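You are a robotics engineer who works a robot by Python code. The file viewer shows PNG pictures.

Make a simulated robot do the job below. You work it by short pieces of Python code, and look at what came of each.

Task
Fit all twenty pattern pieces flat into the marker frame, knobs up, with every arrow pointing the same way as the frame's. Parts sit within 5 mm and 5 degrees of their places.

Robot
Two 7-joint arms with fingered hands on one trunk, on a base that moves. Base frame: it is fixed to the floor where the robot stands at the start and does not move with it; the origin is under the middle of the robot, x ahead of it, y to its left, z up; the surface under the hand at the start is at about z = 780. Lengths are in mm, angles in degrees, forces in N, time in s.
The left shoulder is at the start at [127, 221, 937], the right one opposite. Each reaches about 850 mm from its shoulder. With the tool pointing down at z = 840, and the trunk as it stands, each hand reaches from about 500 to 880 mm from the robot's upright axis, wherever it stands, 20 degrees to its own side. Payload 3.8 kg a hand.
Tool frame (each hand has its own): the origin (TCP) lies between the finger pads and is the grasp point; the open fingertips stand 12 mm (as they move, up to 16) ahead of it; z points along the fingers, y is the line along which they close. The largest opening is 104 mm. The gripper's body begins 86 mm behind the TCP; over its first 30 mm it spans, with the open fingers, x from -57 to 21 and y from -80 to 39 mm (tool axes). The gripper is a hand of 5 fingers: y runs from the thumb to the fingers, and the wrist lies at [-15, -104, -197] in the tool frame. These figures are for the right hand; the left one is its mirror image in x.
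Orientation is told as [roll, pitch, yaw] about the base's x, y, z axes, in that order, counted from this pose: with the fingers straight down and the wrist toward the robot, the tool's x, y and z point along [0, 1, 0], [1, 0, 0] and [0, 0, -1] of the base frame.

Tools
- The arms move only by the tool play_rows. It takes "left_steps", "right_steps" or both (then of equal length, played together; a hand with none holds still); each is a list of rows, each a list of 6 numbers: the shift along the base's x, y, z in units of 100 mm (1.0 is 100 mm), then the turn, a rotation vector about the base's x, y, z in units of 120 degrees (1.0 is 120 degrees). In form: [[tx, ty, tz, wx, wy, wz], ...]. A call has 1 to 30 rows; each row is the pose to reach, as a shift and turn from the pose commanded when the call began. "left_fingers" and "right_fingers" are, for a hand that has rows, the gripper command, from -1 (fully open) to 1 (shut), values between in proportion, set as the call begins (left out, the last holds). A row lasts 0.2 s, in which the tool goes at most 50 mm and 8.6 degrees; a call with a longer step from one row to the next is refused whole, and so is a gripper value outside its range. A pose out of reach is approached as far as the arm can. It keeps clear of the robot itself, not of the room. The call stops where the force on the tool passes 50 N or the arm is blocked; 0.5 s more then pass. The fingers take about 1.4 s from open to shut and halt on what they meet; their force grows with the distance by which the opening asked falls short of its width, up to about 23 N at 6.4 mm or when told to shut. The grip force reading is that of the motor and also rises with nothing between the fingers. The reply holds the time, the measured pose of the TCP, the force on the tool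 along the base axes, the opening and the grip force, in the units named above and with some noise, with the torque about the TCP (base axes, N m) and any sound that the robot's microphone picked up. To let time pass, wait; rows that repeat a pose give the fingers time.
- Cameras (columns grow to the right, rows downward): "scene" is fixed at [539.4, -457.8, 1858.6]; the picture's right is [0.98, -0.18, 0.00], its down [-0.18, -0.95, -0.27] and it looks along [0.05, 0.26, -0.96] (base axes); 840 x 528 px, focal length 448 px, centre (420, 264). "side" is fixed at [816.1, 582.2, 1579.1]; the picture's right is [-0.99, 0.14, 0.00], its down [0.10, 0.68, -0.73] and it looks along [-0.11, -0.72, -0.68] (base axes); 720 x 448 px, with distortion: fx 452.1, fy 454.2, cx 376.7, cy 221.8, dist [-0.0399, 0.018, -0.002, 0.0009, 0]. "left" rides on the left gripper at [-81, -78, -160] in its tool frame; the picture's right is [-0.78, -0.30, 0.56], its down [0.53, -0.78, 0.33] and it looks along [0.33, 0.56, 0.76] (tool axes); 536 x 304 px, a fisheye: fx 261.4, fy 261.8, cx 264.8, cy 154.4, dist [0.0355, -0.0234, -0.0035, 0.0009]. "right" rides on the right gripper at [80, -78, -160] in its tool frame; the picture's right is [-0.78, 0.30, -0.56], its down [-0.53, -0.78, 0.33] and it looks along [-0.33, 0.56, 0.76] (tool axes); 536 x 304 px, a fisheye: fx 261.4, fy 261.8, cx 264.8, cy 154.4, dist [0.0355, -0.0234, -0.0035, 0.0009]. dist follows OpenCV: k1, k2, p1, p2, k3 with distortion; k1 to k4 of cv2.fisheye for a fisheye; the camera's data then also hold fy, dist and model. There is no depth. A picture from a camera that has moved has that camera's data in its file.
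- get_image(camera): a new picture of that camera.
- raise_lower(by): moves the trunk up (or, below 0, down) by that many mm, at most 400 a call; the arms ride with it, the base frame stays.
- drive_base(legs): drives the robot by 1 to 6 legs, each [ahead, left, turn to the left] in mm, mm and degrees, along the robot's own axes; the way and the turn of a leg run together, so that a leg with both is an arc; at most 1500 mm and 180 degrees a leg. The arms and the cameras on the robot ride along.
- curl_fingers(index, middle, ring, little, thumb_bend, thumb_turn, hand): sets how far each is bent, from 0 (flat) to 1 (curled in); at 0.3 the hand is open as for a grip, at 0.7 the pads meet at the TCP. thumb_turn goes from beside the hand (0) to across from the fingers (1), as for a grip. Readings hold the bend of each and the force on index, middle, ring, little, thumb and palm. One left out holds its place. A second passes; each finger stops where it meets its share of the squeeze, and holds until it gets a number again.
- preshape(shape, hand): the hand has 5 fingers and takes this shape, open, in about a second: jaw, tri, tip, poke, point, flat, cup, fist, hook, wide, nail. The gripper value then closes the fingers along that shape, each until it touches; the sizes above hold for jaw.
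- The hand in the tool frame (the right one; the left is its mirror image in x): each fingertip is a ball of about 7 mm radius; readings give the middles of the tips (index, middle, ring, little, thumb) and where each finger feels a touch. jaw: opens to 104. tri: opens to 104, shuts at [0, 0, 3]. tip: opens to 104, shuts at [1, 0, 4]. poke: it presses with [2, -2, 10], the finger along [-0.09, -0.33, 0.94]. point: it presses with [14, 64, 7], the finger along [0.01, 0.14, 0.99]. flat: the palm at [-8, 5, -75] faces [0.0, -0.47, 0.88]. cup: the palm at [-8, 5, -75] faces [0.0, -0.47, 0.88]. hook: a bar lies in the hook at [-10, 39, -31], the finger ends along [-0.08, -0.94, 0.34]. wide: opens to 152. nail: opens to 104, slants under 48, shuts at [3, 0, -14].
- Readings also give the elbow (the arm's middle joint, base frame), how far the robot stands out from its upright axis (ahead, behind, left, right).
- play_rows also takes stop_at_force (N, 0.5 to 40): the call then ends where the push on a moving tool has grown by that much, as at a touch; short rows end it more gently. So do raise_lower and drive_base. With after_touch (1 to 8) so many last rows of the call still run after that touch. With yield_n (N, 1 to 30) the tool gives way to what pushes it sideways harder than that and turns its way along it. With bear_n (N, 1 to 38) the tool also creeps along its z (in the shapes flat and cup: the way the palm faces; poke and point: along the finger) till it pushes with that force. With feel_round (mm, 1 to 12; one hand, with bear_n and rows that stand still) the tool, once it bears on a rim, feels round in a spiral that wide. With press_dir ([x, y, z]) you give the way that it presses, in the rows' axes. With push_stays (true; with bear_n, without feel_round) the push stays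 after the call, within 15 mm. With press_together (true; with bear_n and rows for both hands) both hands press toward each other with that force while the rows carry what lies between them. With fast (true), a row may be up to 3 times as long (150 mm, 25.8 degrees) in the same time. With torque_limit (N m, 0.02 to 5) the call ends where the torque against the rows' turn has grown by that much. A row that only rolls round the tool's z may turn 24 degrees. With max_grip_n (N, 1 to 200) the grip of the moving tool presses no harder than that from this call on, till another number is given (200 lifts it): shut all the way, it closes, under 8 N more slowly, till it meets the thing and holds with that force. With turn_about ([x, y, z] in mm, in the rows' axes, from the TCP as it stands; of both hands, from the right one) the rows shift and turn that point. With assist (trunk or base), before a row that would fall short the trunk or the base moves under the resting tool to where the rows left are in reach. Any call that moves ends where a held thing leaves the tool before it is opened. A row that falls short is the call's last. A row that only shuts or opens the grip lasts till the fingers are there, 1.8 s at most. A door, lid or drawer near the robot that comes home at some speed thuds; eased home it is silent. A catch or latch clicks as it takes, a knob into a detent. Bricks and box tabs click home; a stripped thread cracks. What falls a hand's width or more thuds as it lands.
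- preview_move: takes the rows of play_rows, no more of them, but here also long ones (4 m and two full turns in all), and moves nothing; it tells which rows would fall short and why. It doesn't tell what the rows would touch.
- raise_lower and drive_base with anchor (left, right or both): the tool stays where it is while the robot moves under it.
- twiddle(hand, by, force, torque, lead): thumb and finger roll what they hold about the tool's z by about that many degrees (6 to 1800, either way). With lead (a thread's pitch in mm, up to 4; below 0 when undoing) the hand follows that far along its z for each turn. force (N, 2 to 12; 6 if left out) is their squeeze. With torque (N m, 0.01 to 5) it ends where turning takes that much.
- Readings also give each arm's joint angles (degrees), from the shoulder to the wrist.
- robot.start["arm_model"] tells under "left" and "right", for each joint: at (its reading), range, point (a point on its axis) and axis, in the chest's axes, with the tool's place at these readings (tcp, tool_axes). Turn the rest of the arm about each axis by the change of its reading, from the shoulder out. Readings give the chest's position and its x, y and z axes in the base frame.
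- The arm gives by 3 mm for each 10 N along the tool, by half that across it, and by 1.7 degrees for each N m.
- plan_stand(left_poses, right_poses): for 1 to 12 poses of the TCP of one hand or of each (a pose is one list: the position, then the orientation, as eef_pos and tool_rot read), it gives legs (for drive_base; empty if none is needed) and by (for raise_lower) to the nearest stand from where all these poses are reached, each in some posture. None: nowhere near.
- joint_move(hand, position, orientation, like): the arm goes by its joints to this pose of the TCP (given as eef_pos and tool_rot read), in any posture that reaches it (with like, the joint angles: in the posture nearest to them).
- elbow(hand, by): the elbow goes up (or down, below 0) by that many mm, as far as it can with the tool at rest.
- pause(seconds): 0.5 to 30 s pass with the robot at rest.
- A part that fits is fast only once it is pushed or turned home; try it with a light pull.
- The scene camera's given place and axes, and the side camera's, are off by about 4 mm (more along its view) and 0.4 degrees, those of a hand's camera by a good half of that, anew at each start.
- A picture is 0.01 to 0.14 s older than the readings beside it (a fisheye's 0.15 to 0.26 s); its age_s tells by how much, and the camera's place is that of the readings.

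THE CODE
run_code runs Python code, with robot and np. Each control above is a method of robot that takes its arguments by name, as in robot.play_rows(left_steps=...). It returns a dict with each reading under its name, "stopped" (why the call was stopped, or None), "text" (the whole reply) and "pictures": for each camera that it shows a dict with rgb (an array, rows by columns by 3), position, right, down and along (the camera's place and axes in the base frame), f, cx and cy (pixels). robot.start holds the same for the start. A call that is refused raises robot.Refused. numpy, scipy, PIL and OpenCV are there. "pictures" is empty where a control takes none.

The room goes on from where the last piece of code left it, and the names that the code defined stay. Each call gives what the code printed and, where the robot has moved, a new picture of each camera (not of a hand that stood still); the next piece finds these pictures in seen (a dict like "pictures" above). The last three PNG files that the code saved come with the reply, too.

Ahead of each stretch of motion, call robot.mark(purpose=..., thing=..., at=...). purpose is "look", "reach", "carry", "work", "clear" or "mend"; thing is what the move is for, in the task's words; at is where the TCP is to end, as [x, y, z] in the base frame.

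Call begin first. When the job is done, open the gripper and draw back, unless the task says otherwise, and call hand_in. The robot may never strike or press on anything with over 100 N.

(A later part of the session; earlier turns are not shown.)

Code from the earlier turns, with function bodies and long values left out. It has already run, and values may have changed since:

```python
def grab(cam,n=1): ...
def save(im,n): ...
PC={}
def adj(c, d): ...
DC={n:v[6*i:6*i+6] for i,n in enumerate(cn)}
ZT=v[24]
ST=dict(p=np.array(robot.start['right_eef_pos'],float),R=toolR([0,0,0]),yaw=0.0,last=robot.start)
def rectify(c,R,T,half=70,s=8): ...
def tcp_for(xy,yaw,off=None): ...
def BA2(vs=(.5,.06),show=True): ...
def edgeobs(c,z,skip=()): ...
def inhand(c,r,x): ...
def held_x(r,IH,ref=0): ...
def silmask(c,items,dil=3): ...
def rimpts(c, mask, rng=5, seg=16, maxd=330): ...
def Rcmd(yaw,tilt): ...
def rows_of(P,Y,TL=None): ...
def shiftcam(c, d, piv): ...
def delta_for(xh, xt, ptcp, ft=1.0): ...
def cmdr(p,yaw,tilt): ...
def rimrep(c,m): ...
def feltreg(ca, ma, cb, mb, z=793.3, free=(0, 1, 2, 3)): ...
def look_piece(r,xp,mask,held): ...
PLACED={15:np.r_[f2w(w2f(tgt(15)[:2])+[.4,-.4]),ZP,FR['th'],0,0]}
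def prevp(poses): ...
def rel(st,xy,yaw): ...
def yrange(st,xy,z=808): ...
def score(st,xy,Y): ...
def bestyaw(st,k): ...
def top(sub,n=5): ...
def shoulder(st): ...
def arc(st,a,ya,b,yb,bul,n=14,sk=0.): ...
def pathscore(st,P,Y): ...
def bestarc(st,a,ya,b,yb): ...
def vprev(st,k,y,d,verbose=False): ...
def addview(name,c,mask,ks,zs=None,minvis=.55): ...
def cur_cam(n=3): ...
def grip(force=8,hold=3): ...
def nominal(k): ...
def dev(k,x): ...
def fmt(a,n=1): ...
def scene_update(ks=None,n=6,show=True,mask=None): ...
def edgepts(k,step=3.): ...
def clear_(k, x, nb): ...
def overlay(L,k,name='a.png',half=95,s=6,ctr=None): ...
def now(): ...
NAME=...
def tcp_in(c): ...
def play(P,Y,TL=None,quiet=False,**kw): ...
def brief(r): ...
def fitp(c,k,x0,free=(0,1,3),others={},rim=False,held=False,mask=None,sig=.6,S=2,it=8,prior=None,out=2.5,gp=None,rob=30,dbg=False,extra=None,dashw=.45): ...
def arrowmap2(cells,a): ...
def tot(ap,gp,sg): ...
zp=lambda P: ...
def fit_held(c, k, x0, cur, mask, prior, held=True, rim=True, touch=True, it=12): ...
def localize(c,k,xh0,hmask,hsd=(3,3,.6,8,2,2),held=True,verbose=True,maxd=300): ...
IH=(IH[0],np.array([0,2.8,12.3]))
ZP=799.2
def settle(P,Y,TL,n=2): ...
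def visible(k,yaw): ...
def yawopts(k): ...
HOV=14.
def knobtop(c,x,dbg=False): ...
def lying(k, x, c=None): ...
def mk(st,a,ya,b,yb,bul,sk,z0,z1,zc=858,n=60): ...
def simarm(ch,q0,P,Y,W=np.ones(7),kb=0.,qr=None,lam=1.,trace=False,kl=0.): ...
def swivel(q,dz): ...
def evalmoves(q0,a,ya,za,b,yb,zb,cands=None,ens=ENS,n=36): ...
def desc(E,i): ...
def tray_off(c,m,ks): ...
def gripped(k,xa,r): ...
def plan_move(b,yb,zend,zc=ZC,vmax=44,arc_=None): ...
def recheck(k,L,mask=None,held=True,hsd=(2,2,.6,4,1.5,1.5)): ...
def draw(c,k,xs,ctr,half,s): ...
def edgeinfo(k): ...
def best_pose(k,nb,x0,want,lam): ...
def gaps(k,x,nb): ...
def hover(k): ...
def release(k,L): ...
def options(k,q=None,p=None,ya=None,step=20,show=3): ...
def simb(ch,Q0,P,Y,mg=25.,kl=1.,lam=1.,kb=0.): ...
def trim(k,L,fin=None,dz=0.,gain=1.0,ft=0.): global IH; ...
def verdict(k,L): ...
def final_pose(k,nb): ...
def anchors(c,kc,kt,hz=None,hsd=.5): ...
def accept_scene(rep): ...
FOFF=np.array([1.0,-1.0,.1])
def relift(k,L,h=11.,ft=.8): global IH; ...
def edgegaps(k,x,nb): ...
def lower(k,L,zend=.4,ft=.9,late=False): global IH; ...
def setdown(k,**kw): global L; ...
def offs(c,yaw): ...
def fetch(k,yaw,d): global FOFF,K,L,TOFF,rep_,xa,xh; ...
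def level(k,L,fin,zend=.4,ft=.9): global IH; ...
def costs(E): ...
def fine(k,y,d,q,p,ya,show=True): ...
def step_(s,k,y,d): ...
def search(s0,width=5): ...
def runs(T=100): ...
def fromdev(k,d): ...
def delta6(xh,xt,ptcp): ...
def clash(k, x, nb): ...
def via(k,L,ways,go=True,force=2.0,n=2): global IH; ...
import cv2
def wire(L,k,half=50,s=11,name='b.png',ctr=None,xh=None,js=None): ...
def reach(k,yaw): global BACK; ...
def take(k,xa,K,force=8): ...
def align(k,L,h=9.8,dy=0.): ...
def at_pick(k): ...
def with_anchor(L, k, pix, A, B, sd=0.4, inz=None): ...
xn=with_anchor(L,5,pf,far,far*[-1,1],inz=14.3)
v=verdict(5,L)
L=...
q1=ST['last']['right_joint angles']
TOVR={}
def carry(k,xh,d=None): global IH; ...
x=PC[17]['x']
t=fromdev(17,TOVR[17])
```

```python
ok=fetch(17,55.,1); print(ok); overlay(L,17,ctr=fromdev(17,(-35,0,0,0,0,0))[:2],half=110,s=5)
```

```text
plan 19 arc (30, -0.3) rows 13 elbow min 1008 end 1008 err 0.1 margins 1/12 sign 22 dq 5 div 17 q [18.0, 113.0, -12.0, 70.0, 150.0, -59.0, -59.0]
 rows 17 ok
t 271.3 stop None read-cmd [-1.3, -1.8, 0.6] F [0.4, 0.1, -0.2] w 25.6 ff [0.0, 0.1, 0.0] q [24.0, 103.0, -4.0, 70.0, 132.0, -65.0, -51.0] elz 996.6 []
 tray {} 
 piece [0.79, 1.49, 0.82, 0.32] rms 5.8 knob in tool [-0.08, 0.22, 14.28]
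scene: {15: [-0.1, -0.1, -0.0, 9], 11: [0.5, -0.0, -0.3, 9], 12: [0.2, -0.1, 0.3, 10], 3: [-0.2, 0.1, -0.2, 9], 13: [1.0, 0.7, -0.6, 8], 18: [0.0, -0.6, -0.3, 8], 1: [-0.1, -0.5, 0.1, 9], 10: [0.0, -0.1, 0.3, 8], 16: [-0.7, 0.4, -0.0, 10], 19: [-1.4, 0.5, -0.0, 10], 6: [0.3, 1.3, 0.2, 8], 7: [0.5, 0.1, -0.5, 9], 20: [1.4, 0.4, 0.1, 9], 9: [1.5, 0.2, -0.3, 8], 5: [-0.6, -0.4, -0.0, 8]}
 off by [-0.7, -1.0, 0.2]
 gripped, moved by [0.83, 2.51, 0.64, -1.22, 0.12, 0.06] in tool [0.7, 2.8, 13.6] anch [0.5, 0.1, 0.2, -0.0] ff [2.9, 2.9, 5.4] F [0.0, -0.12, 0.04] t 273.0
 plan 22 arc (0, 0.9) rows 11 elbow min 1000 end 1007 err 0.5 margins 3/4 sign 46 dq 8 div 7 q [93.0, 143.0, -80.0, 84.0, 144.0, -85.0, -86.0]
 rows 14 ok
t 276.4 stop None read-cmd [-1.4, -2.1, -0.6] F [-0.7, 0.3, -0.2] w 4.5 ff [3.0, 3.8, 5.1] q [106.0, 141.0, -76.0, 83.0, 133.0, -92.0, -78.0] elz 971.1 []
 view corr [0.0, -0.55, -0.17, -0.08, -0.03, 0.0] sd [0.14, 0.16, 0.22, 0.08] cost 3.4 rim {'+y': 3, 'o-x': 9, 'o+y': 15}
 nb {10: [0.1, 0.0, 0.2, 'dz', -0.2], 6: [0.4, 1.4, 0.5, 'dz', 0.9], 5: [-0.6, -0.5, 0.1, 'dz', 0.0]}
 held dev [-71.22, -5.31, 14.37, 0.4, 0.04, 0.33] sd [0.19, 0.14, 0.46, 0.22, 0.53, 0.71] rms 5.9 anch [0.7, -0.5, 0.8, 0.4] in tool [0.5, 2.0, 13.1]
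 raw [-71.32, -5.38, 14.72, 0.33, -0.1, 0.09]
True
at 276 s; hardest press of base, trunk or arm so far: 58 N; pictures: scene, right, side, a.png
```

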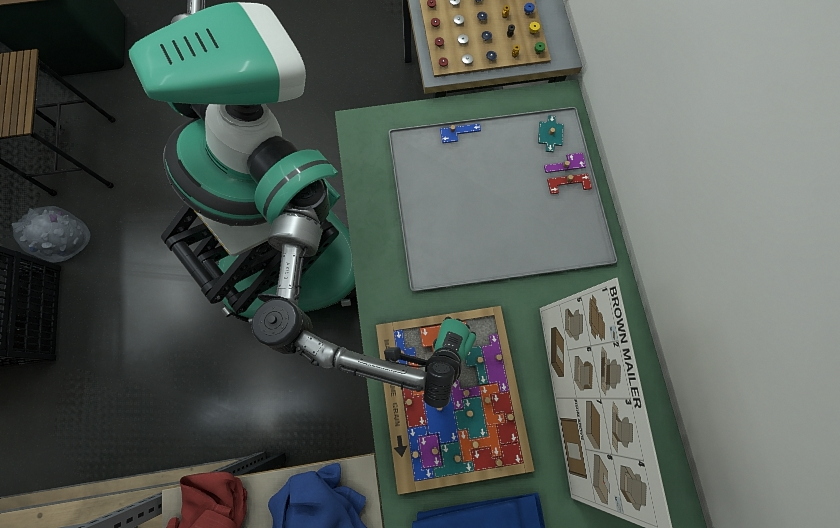

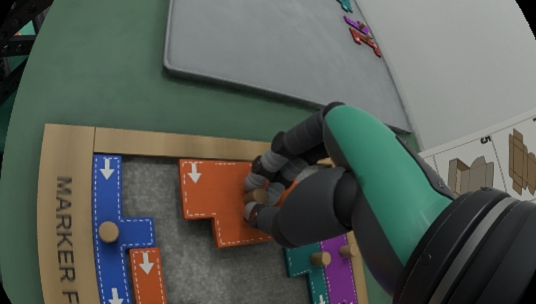

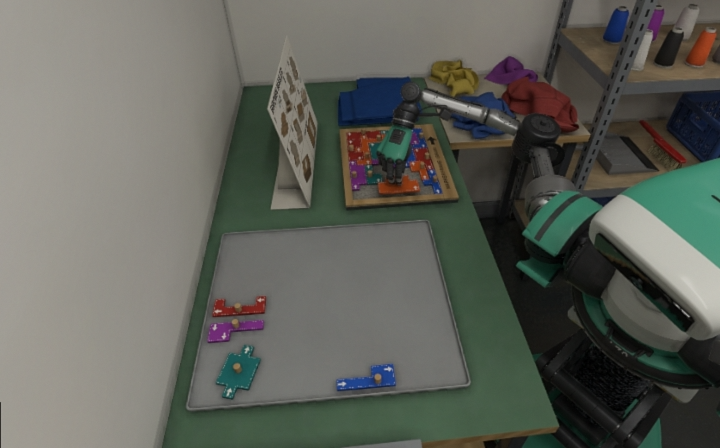

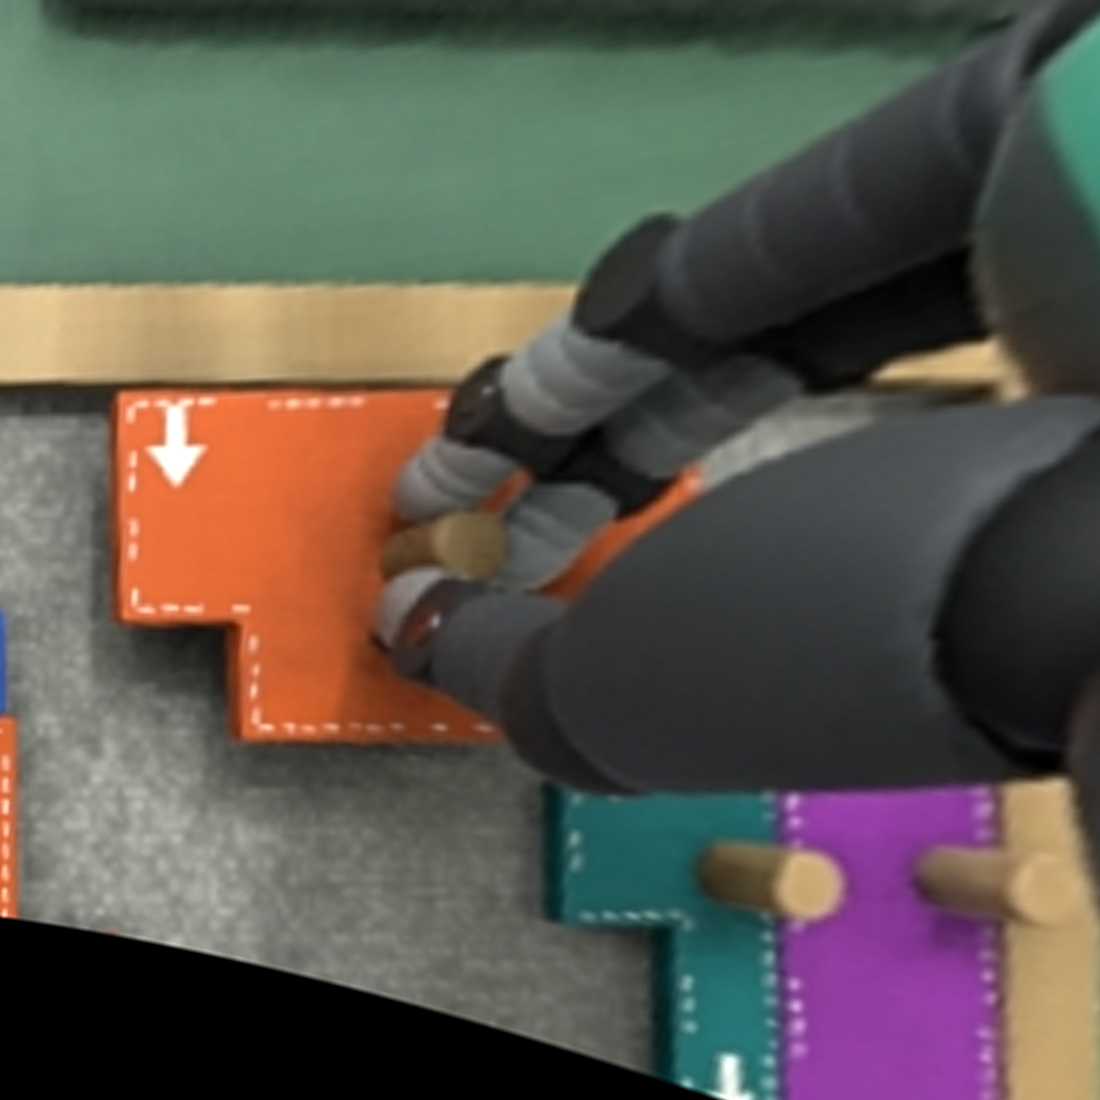

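```python
r=via(17,L,[(-71.1,-4.8,12.3,.3,0,.2),(-71,-3.8,9.,.15,0,.1),(-70.7,-3.,5.8,0,0,0),(-70.3,-1.8,3.2,0,0,0),(-69.9,-.4,2.,0,0,0),(-69.5,.6,1.7,0,0,0)]); L=recheck(17,L); overlay(L,17,ctr=fromdev(17,(-35,0,0,0,0,0))[:2],half=110,s=5); print(clash(17,L['xh'],L['cur']))
```

```text
(-71.1, -4.8, 12.3, 0.3, 0, 0.2) above by 5.1
   (-71, -3.8, 9.0, 0.15, 0, 0.1) above by 1.9
   (-70.7, -3.0, 5.8, 0, 0, 0) ('deep 1.2', {'rim': 3.9})
   (-70.3, -1.8, 3.2, 0, 0, 0) ('deep 3.8', {'rim': 2.7})
   (-69.9, -0.4, 2.0, 0, 0, 0) ('deep 5.0', {'rim': 1.3})
   (-69.5, 0.6, 1.7, 0, 0, 0) ('deep 5.3', {'rim': 0.3})
every row is in reach
right fingertips at the last pose, as now bent (base frame): [[620.0, -346.0, 809.0], [634.0, -358.0, 809.0], [640.0, -377.0, 878.0], [649.0, -385.0, 884.0], [616.0, -368.0, 810.
t 278.2 stop None read-cmd [-0.8, -3.2, -1.7] F [-0.6, 0.8, -0.1] w 4.5 ff [3.1, 3.8, 5.2] q [107.0, 142.0, -78.0, 86.0, 132.0, -90.0, -78.0] elz 965.7 []
 view corr [-0.14, -0.61, -0.28, -0.24, 0.01, 0.22] sd [0.14, 0.18, 0.24, 0.09] cost 3.6 rim {'+y': 3, 'o-x': 8, '-x': 1, 'o+y': 14}
 nb {6: [0.5, 1.3, 0.3, 'dz', 0.1], 5: [-0.6, -0.4, -0.0, 'dz', -0.4]}
 held dev [-69.56, 0.32, 1.64, 0.1, -0.78, 0.02] sd [0.19, 0.14, 0.43, 0.22, 0.53, 0.7] rms 5.9 anch [0.1, -1.1, 0.7, 0.1] in tool [0.3, 1.8, 13.1]
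 gaps {'+x': 3.5, '+y': 0.5, '-x': 3.6}
('deep 5.8', {'rim': 0.6})
at 278 s; hardest press of base, trunk or arm so far: 58 N; pictures: scene, right, side, a.png
```

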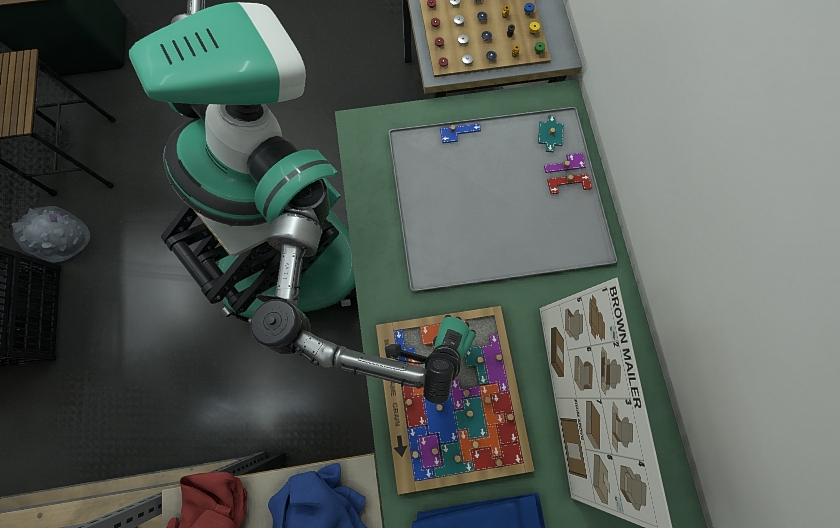

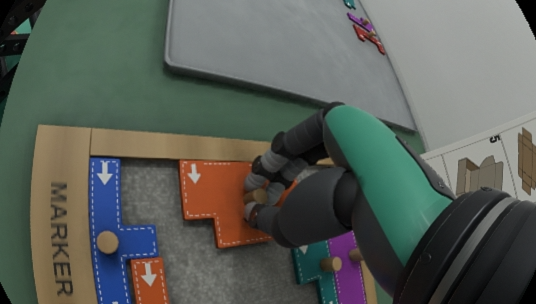

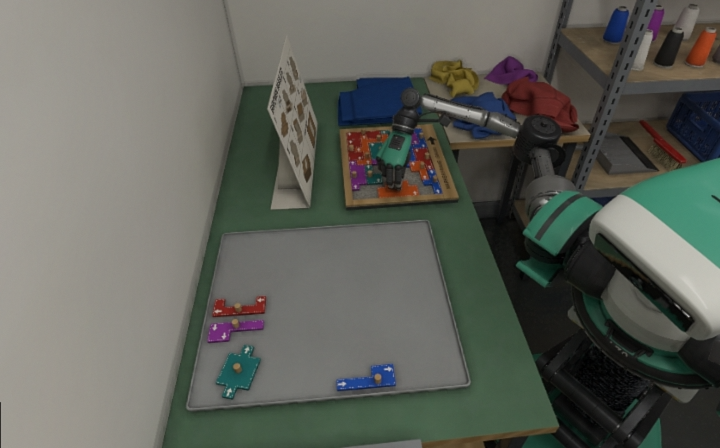

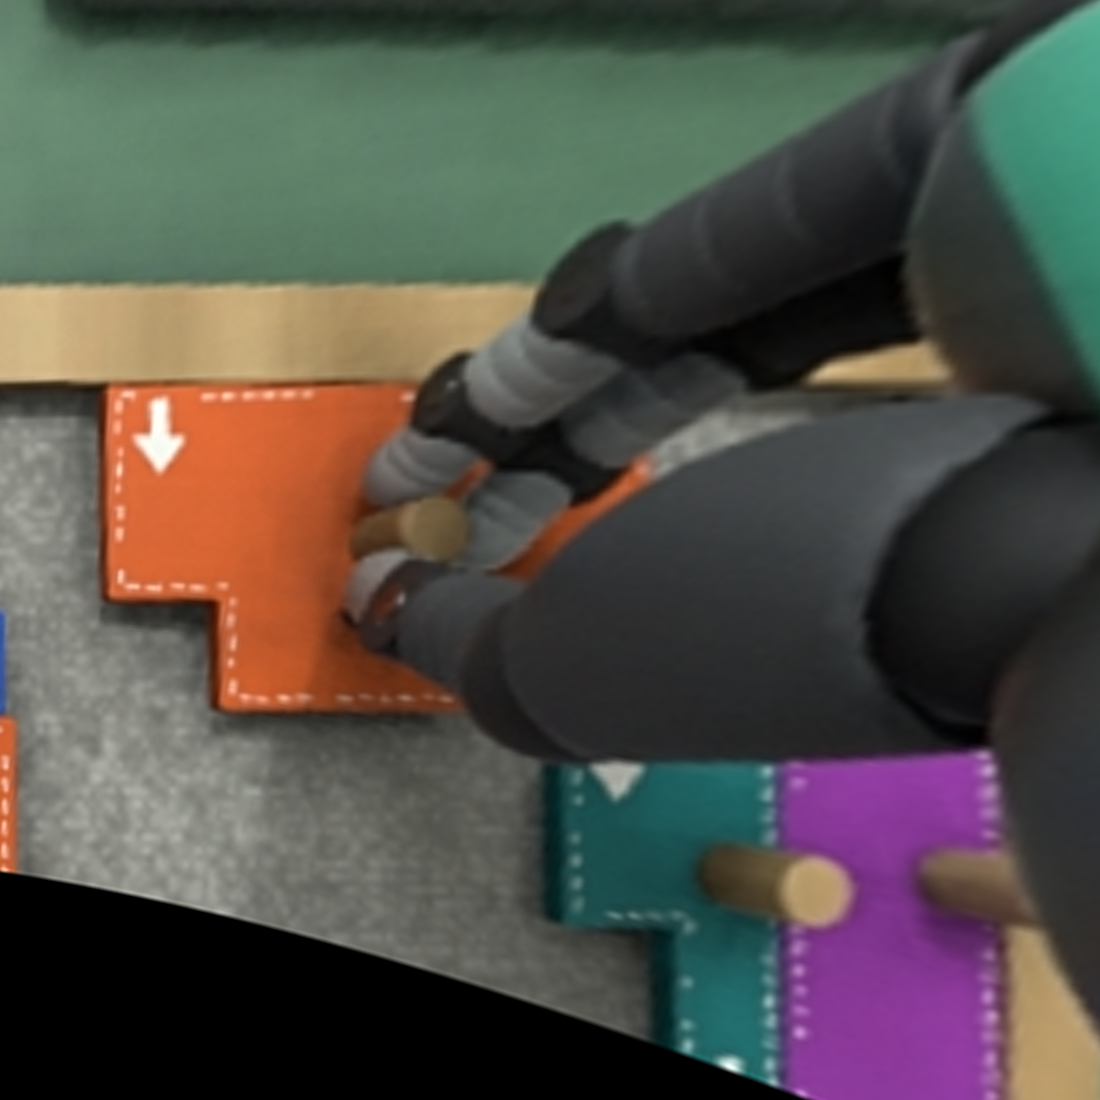

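```python
W=[(-68.6,.8,1.7,.1,-.6,0),(-66.5,1.,1.7,.1,-.6,0),(-63.5,1.,1.7,.1,-.6,0)]+[(float(x),.8,1.6,.1,-.5,0) for x in np.round(np.linspace(-59,-5,12),1)]+[(-2,.6,1.2,.05,-.4,0),(-.3,.5,.9,0,-.3,0)]
import io,contextlib
with contextlib.redirect_stdout(io.StringIO()) as f: r=via(17,L,W,force=3.)
print(f.getvalue()[-420:]); L=recheck(17,L); overlay(L,17); print(verdict(17,L))
```

```text
5, 0.9, 0, -0.3, 0) ('deep 6.3', {'rim': 0.4, 10: 1.7, 6: 0.6})
every row is in reach
right fingertips at the last pose, as now bent (base frame): [[689.0, -349.0, 809.0], [703.0, -361.0, 809.0], [709.0, -380.0, 878.0], [718.0, -388.0, 882.0], [685.0, -371.0, 810.
t 282.3 stop None read-cmd [-0.9, -2.3, -1.2] F [-0.6, -0.8, 0.4] w 4.0 ff [3.2, 3.2, 5.1] q [105.0, 129.0, -77.0, 74.0, 131.0, -90.0, -77.0] elz 966.1 []

 view corr [-0.56, -0.69, -0.45, -0.16, -0.02, 0.21] sd [0.27, 0.18, 0.23, 0.08] cost 5.6 rim {'+y': 9, 'o+x': 4, 'o+y': 17}
 nb {10: [-0.2, 0.2, 0.2, 'dz', -0.8], 6: [0.2, 1.1, 0.2, 'dz', -0.3], 5: [-0.4, -0.5, -0.0, 'dz', -0.1]}
 held dev [-0.94, 0.29, 0.86, 0.1, 0.15, -0.43] sd [0.19, 0.14, 0.42, 0.21, 0.54, 0.73] rms 5.7 anch [0.4, 0.2, 0.7, -0.1] in tool [0.4, 1.6, 12.9]
 gaps {'-y': 0.6, '+x': 1.8, '+y': 0.5, '-x': 3.7}
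 from final [-1.2, -0.19, 0.86, 0.09, 0.15, -0.43]
trim
at 282 s; hardest press of base, trunk or arm so far: 58 N; pictures: scene, right, side, a.png
```

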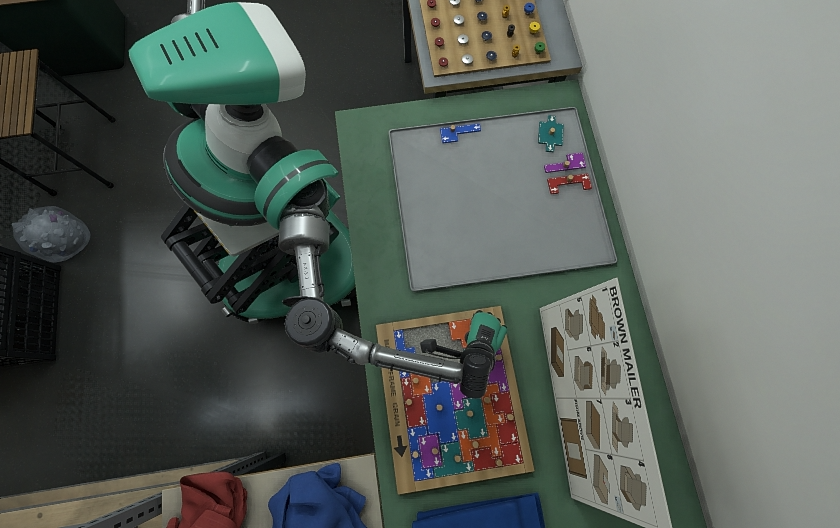

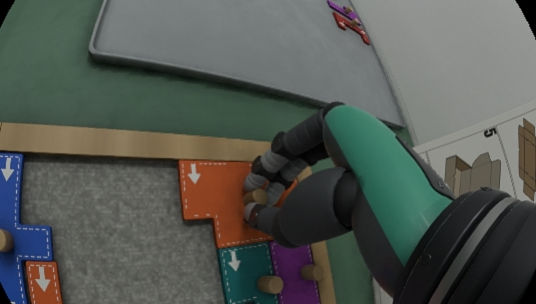

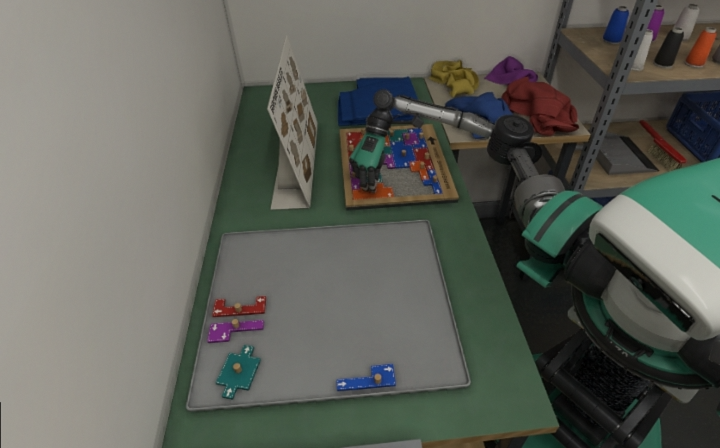

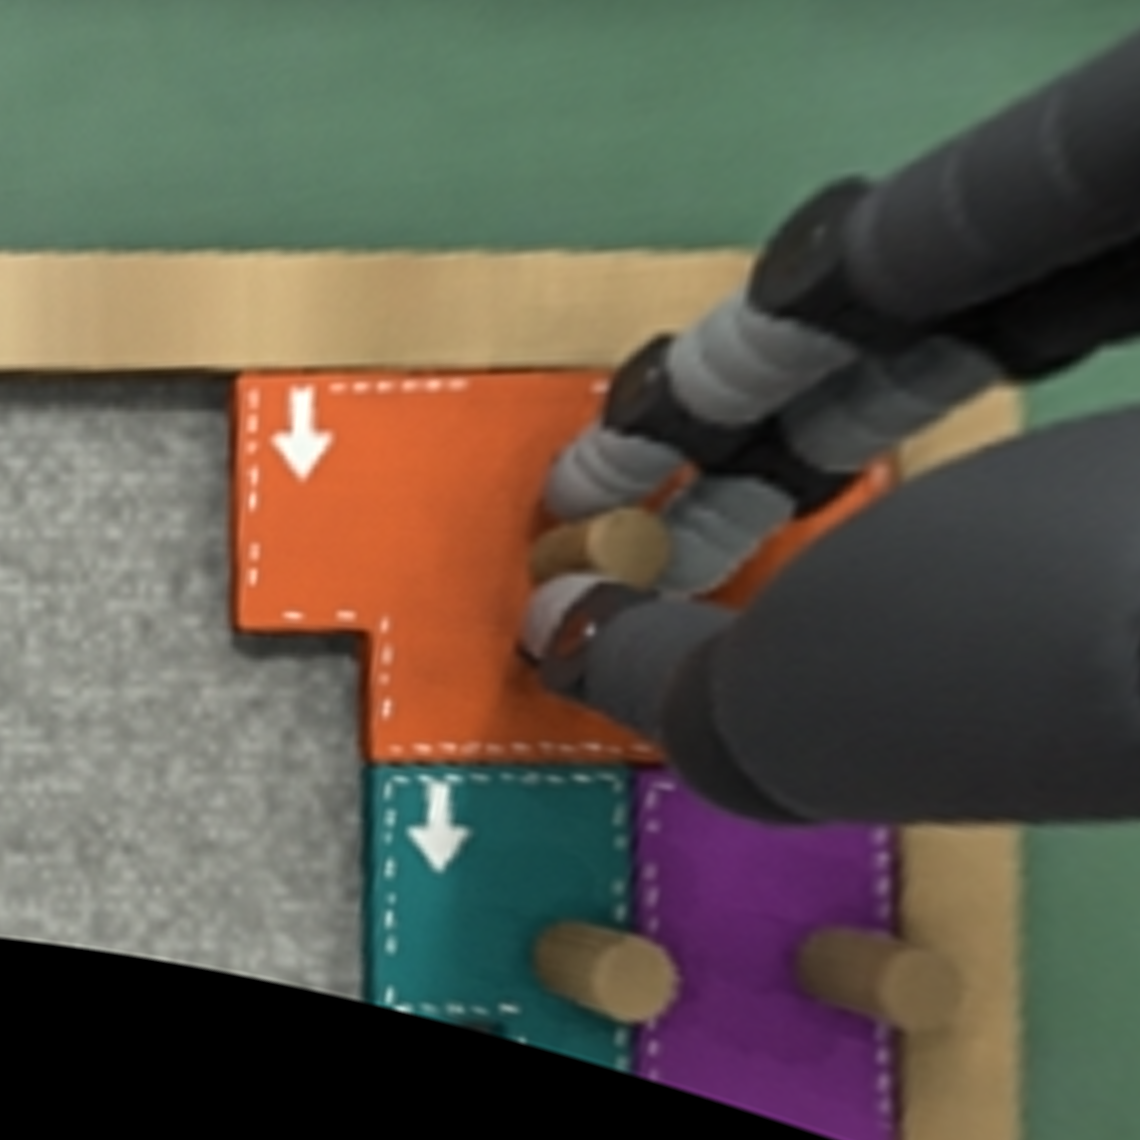

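```python
r=via(17,L,[(.1,.45,.6,.05,.1,-.3),(.8,.55,.4,0,.1,-.2)],n=1,force=3.); L=recheck(17,L); d=dev(17,L['xh'])
if d[0]>-.2 and d[2]<1.8: L=release(17,L); print('released')
q1=ST['last']['right_joint angles']
for k,ys,d in ((2,(100,110,120,130),-269),(2,(-60,-20),91)):
    for y in ys: fine(k,y,d,q1,ST['p'],ST['yaw']); print('    vis',visible(k,y+d))
```

```text
(0.1, 0.45, 0.6, 0.05, 0.1, -0.3) ('deep 6.7', {'rim': 0.4, 10: 0.9, 6: 0.7})
   (0.8, 0.55, 0.4, 0, 0.1, -0.2) ('deep 6.8', {'rim': 0.0, 10: 0.2, 6: 0.8})
every row is in reach
right fingertips at the last pose, as now bent (base frame): [[691.0, -349.0, 808.0], [705.0, -361.0, 808.0], [711.0, -380.0, 877.0], [720.0, -388.0, 882.0], [687.0, -370.0, 809.
t 283.4 stop None read-cmd [-1.3, -2.2, -0.4] F [-1.8, -1.6, 0.2] w 3.5 ff [2.8, 2.8, 5.4] q [105.0, 128.0, -77.0, 74.0, 131.0, -90.0, -77.0] elz 963.5 []
 view corr [-0.83, -0.6, -0.57, -0.09, 0.06, 0.12] sd [0.25, 0.18, 0.22, 0.08] cost 4.6 rim {'+y': 9, 'o+x': 4, 'o+y': 16}
 nb {10: [-0.1, 0.3, 0.3, 'dz', -0.5], 6: [0.3, 1.2, 0.2, 'dz', -0.1], 5: [-0.5, -0.4, -0.1, 'dz', -0.0]}
 held dev [0.27, 0.38, 0.42, 0.01, 0.06, -0.26] sd [0.18, 0.13, 0.42, 0.21, 0.53, 0.7] rms 5.8 anch [0.2, -0.0, 0.5, -0.7] in tool [0.5, 1.3, 12.8]
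 gaps {'-y': 0.6, '+x': 0.6, '+y': 0.5, '-x': 3.5}
t 285.1 stop None read-cmd [-0.8, -1.7, -0.6] F [-0.7, -0.4, -0.4] w 25.2 ff [0.0, 0.0, 0.1] q [105.0, 128.0, -77.0, 74.0, 131.0, -89.0, -77.0] elz 964.8 []
 view corr [-0.29, 0.13, -0.62, -0.05, 0.07, 0.11] sd [0.23, 0.14, 0.25, 0.08] cost 1.8 rim {'+y': 9, 'o+x': 3, 'o+y': 15}
 nb {10: [-0.2, 0.3, 0.5, 'dz', -0.6], 6: [0.1, 1.3, 0.3, 'dz', 0.1], 5: [-0.5, -0.4, -0.1, 'dz', -0.2], 17: [0.3, 0.4, -0.1, 'dz', 0.2]}
released
2 100 -269 cost 26 + 46 
    arc (0, 0.9) rows 15 elbow min 914 end 914 err 0.0 margins 19/38 sign 90 dq 4 div 1 q [97.0, 70.0, -58.0, 102.0, 110.0, -77.0, -39.0] 
    arc (60, 0) rows 35 elbow min 915 end 1077 err 0.0 margins 4/9 sign 57 dq 11 div 4 q [45.0, 125.0, -62.0, 64.0, 114.0, -106.0, 142.0]
    vis (0.57, 56)
2 110 -269 cost 26 + 44 
    arc (0, 0.9) rows 15 elbow min 912 end 912 err 0.0 margins 19/32 sign 90 dq 4 div 1 q [99.0, 67.0, -60.0, 97.0, 114.0, -82.0, -50.0] 
    arc (60, 0) rows 35 elbow min 914 end 1074 err 0.0 margins 5/9 sign 65 dq 11 div 5 q [54.0, 126.0, -63.0, 70.0, 104.0, -106.0, 138.0]
    vis (0.7, 51)
2 120 -269 cost 27 + 43 
    arc (0, 0.6) rows 15 elbow min 910 end 910 err 0.0 margins 19/26 sign 90 dq 5 div 1 q [99.0, 63.0, -60.0, 93.0, 116.0, -88.0, -59.0] 
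    arc (30, 0.3) rows 35 elbow min 912 end 1072 err 0.0 margins 6/11 sign 78 dq 13 div 6 q [60.0, 127.0, -64.0, 77.0, 97.0, -104.0, 132.0]
    vis (0.73, 50)
2 130 -269 cost 27 + 41 
    arc (-30, 0.3) rows 15 elbow min 909 end 909 err 0.0 margins 15/20 sign 90 dq 5 div 1 q [101.0, 60.0, -61.0, 88.0, 118.0, -94.0, -68.0] 
    arc (90, -0.3) rows 35 elbow min 912 end 1062 err 0.0 margins 7/12 sign 59 dq 12 div 0 q [69.0, 129.0, -65.0, 83.0, 89.0, -103.0, 126.0]
    vis (0.76, 48)
2 -60 91 cost 32 + 49 
    arc (90, 0) rows 16 elbow min 970 end 1084 err 0.1 margins 1/4 sign 57 dq 13 div 2 q [-25.0, 143.0, 51.0, 104.0, 96.0, -103.0, 142.0] 
    arc (60, -0.9) rows 18 elbow min 916 end 916 err 2.4 margins 0/14 sign 82 dq 41 div 4 q [120.0, 133.0, -73.0, 68.0, 112.0, -92.0, -62.0]
    vis (0.59, 39)
2 -20 91 cost 24 + 1052 
    arc (90, 0.6) rows 15 elbow min 970 end 1116 err 0.1 margins 4/7 sign 57 dq 11 div 3 q [-6.0, 140.0, 34.0, 120.0, 87.0, -76.0, 113.0] 
    arc (120, 0.6) rows 18 elbow min 820 end 949 err 25.3 margins 0/0 sign 36 dq 15 div 2 q [-66.0, 63.0, 111.0, 44.0, 112.0, -115.0, -102.0]
    vis (0.65, 33)
at 285 s; hardest press of base, trunk or arm so far: 58 N; pictures: scene, right, side
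```

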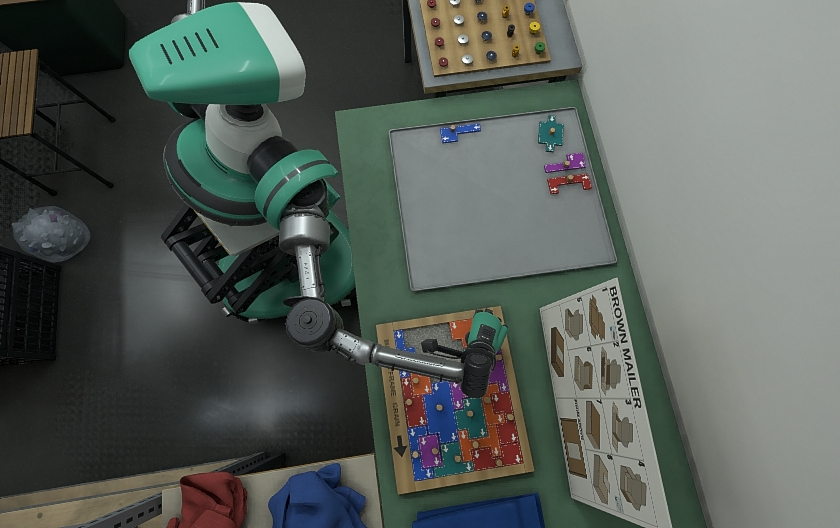

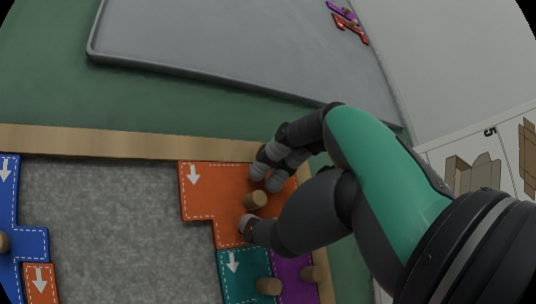

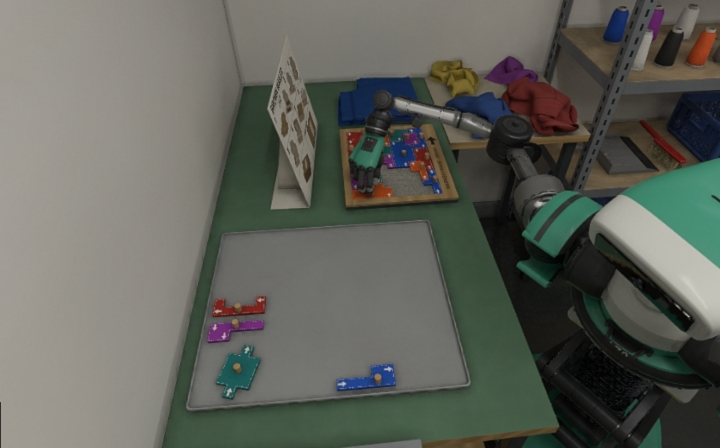

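```python
print(DC.keys(),ZT)
cs=adj(grab('scene',8),DC['SC']); kk=[k for k in DC if k not in('SC','R')]; cd=adj(grab('side',8),DC[kk[0]]) if kk else grab('side',8)
x2=PC[2]['x']; ims=[]
for cc in (cs,cd):
    im=np.ascontiguousarray(np.clip(rectify(cc,np.eye(3),np.r_[x2[:2],ZT],80,5)*1.6,0,255)).astype(np.uint8)
    for g in range(-80,81,20): cv2.line(im,(0,400-g*5),(15,400-g*5),(255,255,0),1); cv2.putText(im,str(g),(18,404-g*5),0,.4,(255,255,0))
    ims.append(im)
save(np.hstack(ims),'a.png')
cr=L['c']; crop=cr['rgb'][:130,60:380]; save(cv2.resize(np.clip(crop*1.6,0,255).astype(np.uint8),None,fx=5,fy=5,interpolation=cv2.INTER_CUBIC),'b.png'); print(cr['position'],cs['position'],cd['position'])
```

```text
dict_keys(['SC', 'SD', 'L', 'R']) 791.2005652423129
[ 584.77798459 -385.02501036  971.0400153 ] [ 540.19558777 -458.99387981 1860.56796244] [ 816.18564453  581.53758827 1579.21914651]
at 285 s; hardest press of base, trunk or arm so far: 58 N; pictures: a.png, b.png
```

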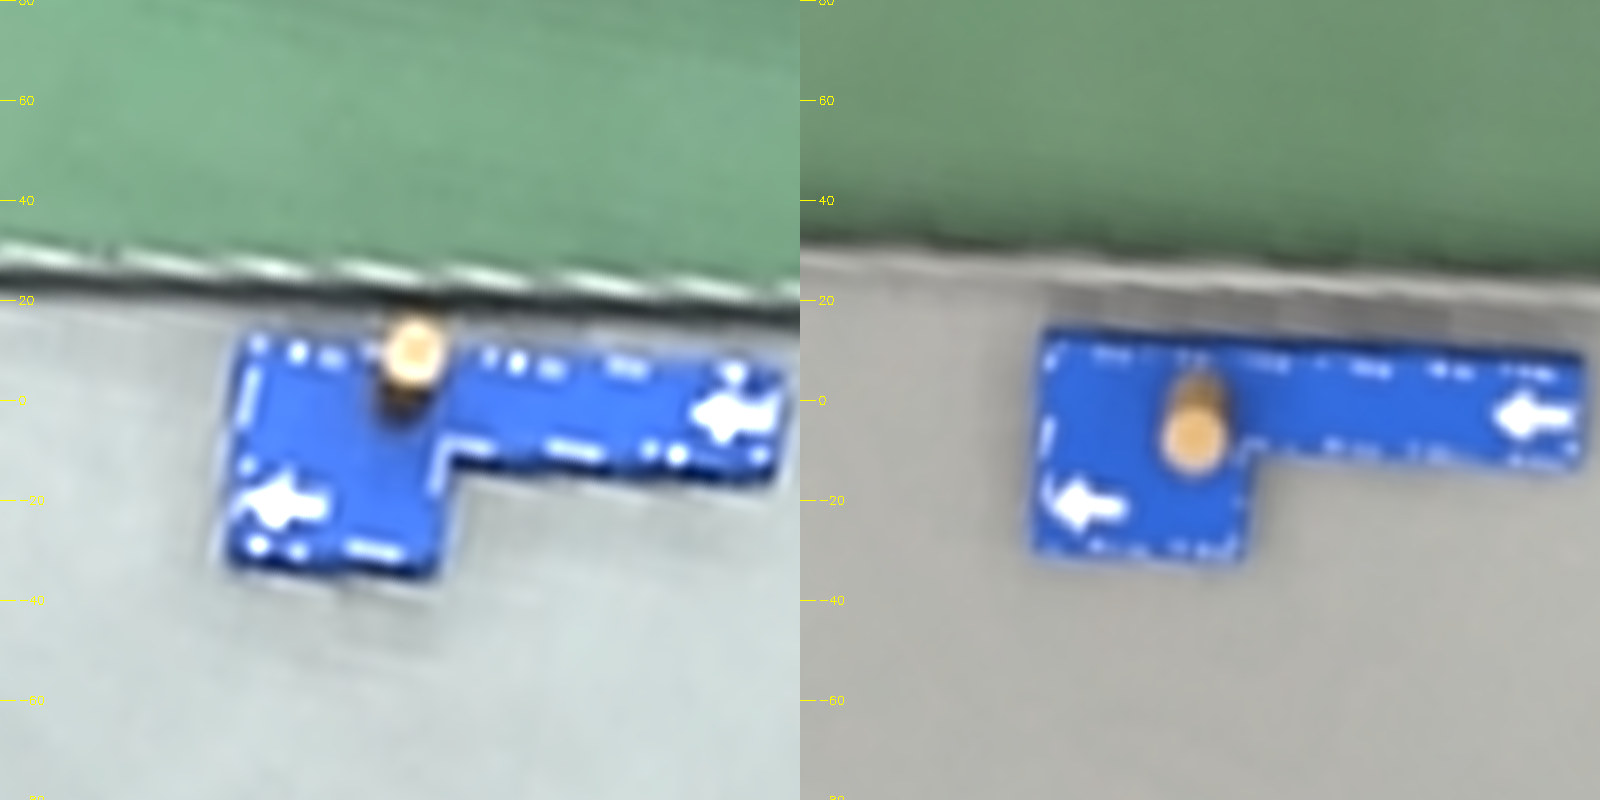

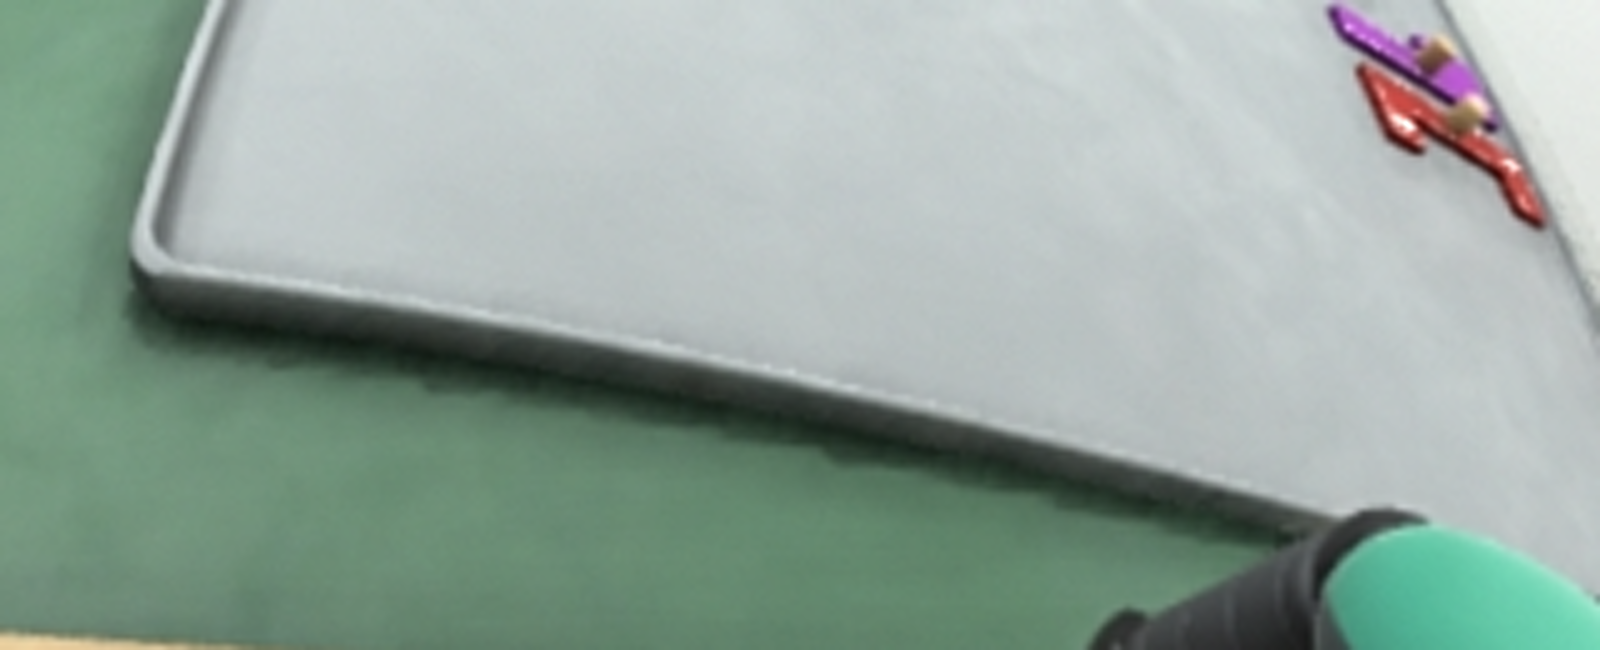

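```python
ok=fetch(2,120.,-269); print(ok)
```

```text
plan 27 arc (-30, 0.6) rows 15 elbow min 907 end 907 err 0.0 margins 18/26 sign 90 dq 3 div 4 q [100.0, 63.0, -61.0, 92.0, 117.0, -88.0, -59.0]
 rows 19 ok
t 289.5 stop None read-cmd [-0.5, -1.5, -0.2] F [-0.3, 0.5, -0.6] w 25.2 ff [0.0, 0.1, 0.0] q [100.0, 63.0, -59.0, 93.0, 116.0, -89.0, -58.0] elz 903.7 []
 tray {} 
 piece [-0.48, 3.01, 0.79, 0.19] rms 7.9 knob in tool [-0.02, 1.77, 14.31]
scene: {15: [-0.1, -0.1, -0.0, 9], 11: [0.5, -0.0, -0.3, 9], 12: [0.2, -0.1, 0.3, 10], 3: [-0.2, 0.1, -0.3, 9], 13: [1.0, 0.7, -0.6, 8], 18: [0.0, -0.6, -0.3, 8], 1: [-0.1, -0.6, 0.1, 10], 10: [0.0, 0.0, 0.3, 9], 16: [-0.7, 0.4, -0.0, 10], 19: [-1.4, 0.5, -0.0, 10], 6: [0.3, 1.2, 0.3, 9], 7: [0.5, 0.1, -0.4, 10], 20: [1.4, 0.4, 0.1, 9], 9: [1.6, 0.2, -0.3, 9], 5: [-0.5, -0.3, -0.1, 9], 17: [0.5, 0.5, -0.1, 7]}
 off by [-0.3, 0.3, 0.2]
 gripped, moved by [-0.63, 1.26, 0.9, 0.93, -0.07, -0.49] in tool [-0.1, 3.2, 13.4] anch [-0.4, 1.1, -0.2, 1.1] ff [3.4, 3.0, 5.7] F [0.11, -0.16, 0.08] t 291.2
 plan 45 arc (90, -0.6) rows 35 elbow min 910 end 1066 err 0.1 margins 4/9 sign 59 dq 10 div 6 q [61.0, 127.0, -63.0, 77.0, 97.0, -105.0, 133.0]
 rows 38 ok
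t 299.9 stop None read-cmd [-1.3, -1.1, -2.2] F [0.1, -0.3, -0.4] w 3.8 ff [5.5, 5.3, 5.6] q [58.0, 128.0, -64.0, 77.0, 100.0, -103.0, 133.0] elz 1073.4 []
 view corr [-0.05, -1.26, -1.22, 0.08, -0.32, 0.03] sd [0.11, 0.12, 0.13, 0.05] cost 8.1 rim {'+y': 3, 'o+x': 19, 'o-y': 6}
 nb {15: [0.3, 0.1, -0.0, 'dz', -0.6], 11: [1.0, 0.1, -0.3, 'dz', -0.2], 12: [0.5, 0.1, 0.3, 'dz', -0.5], 3: [-0.0, 0.4, -0.2, 'dz', -0.6], 13: [1.3, 0.5, -0.4, 'dz', -0.3], 18: [0.3, -0.5, -0.2, 'dz', -0.4], 1: [0.1, -0.2, 0.2, 'dz', -0.2], 10: [0.1, 0.4, 0.4, 'dz', -0.1], 6: [0.5, 1.4, 0.3, 'dz', -0.3], 7: [0.7, 0.3, -0.4, 'dz', -0.0]}
 held dev [0.68, -0.77, 12.91, 3.29, 0.63, -0.38] sd [0.32, 0.14, 0.53, 0.24, 0.41, 0.84] rms 6.5 anch [0.4, -0.3, -1.5, -0.3] in tool [-0.1, 3.1, 13.3]
 raw [0.65, -0.81, 12.8, 3.23, 0.8, -0.45]
True
at 300 s; hardest press of base, trunk or arm so far: 58 N; pictures: scene, right, side, a.png
```

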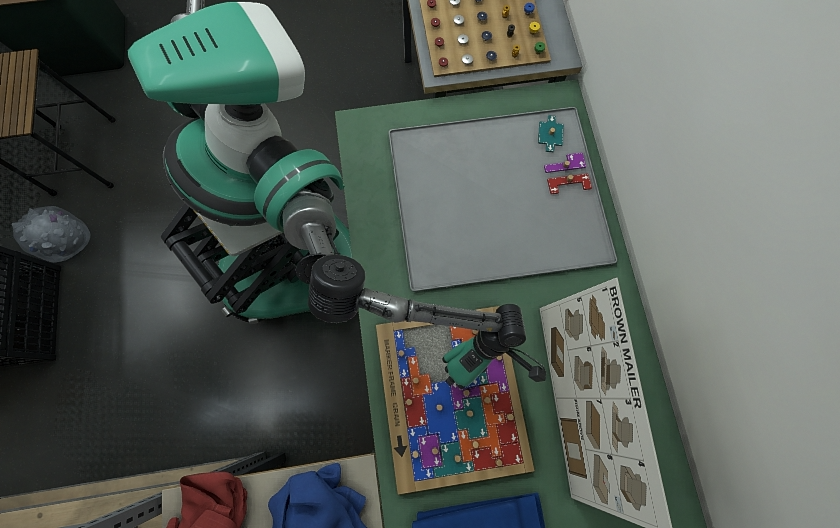

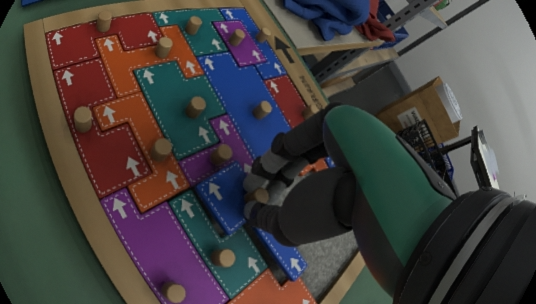

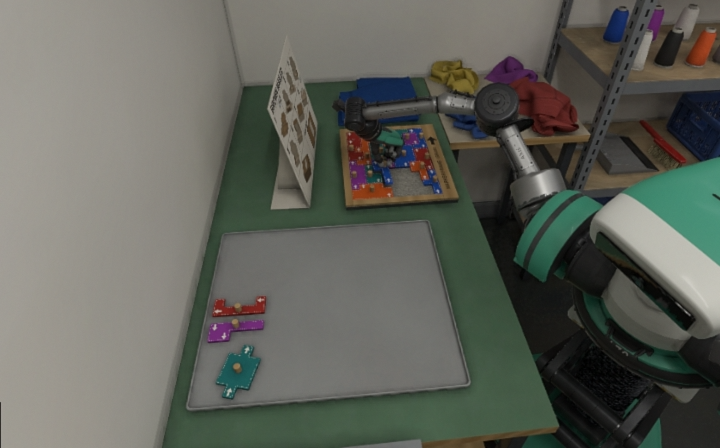

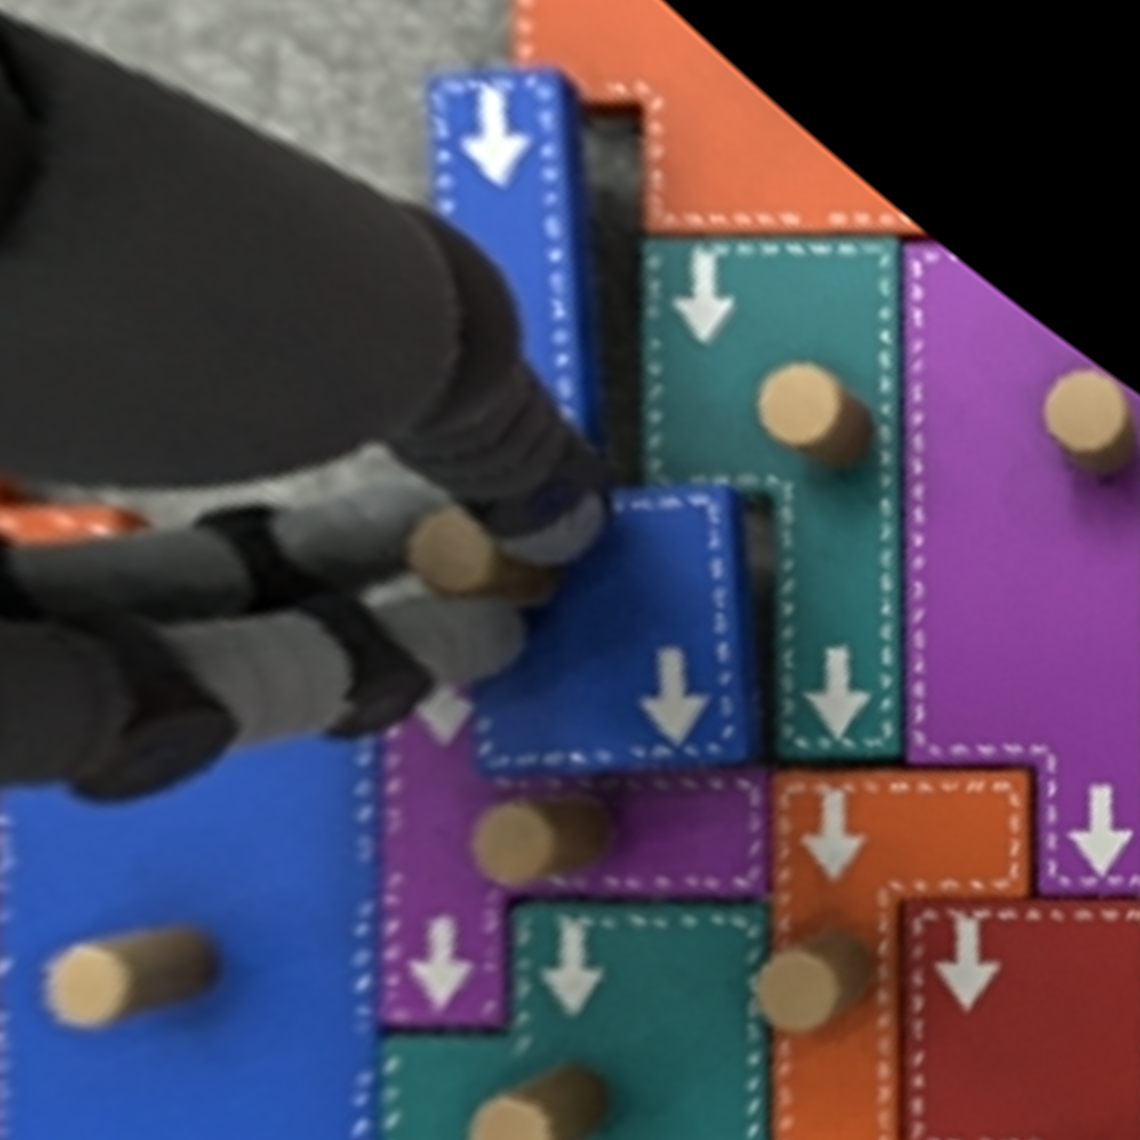

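```python
L=align(2,L,h=10.)
```

```text
drop [0.69, 0.43, 0.0, 0.28, 0.0, 0.0] {'-y': 1.5, '+x': 1.3, '+y': 1.5, '-x': 1.3}
   (0.69, -0.23, 12.18, 1.94, 0.39, -0.24) above by 4.9
   (0.69, 0.31, 11.02, 0.58, 0.15, -0.09) above by 3.9
   (0.69, 0.43, 10.0, 0.28, 0.09, -0.06) above by 2.9
every row is in reach
right fingertips at the last pose, as now bent (base frame): [[642.0, -458.0, 819.0], [634.0, -442.0, 820.0], [640.0, -421.0, 888.0], [635.0, -410.0, 893.0], [655.0, -442.0, 820.
t 301.2 stop None read-cmd [-1.4, -1.8, -0.7] F [0.0, -0.3, -0.4] w 3.8 ff [5.5, 5.2, 5.6] q [53.0, 128.0, -63.0, 75.0, 103.0, -102.0, 135.0] elz 1079.7 []
 view corr [-0.69, -0.92, -0.3, 0.15, -0.22, 0.19] sd [0.12, 0.12, 0.1, 0.05] cost 10.4 rim {'+y': 3, 'o+x': 18, 'o+y': 1, 'o-y': 7}
 nb {15: [0.3, 0.2, -0.1, 'dz', -0.7], 11: [1.0, 0.1, -0.5, 'dz', -0.3], 12: [0.5, 0.1, 0.2, 'dz', -0.6], 3: [-0.1, 0.4, -0.2, 'dz', -0.4], 13: [1.3, 0.6, -0.4, 'dz', -0.6], 18: [0.4, -0.5, -0.2, 'dz', -0.5], 1: [0.1, -0.2, 0.2, 'dz', -0.1], 10: [0.1, 0.4, 0.4, 'dz', -0.1], 6: [0.4, 1.4, 0.3, 'dz', -0.3], 7: [0.7, 0.3, -0.3, 'dz', -0.3]}
 held dev [0.15, 0.68, 11.03, 0.45, 0.15, 0.1] sd [0.3, 0.14, 0.48, 0.23, 0.38, 0.82] rms 6.4 anch [1.0, 0.4, -1.4, -0.3] in tool [0.0, 3.1, 13.2]
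 gaps {'-y': 1.7, '+x': 1.8, '+y': 1.2, '-x': 0.8}
at 301 s; hardest press of base, trunk or arm so far: 58 N; pictures: scene, right, side, a.png
```

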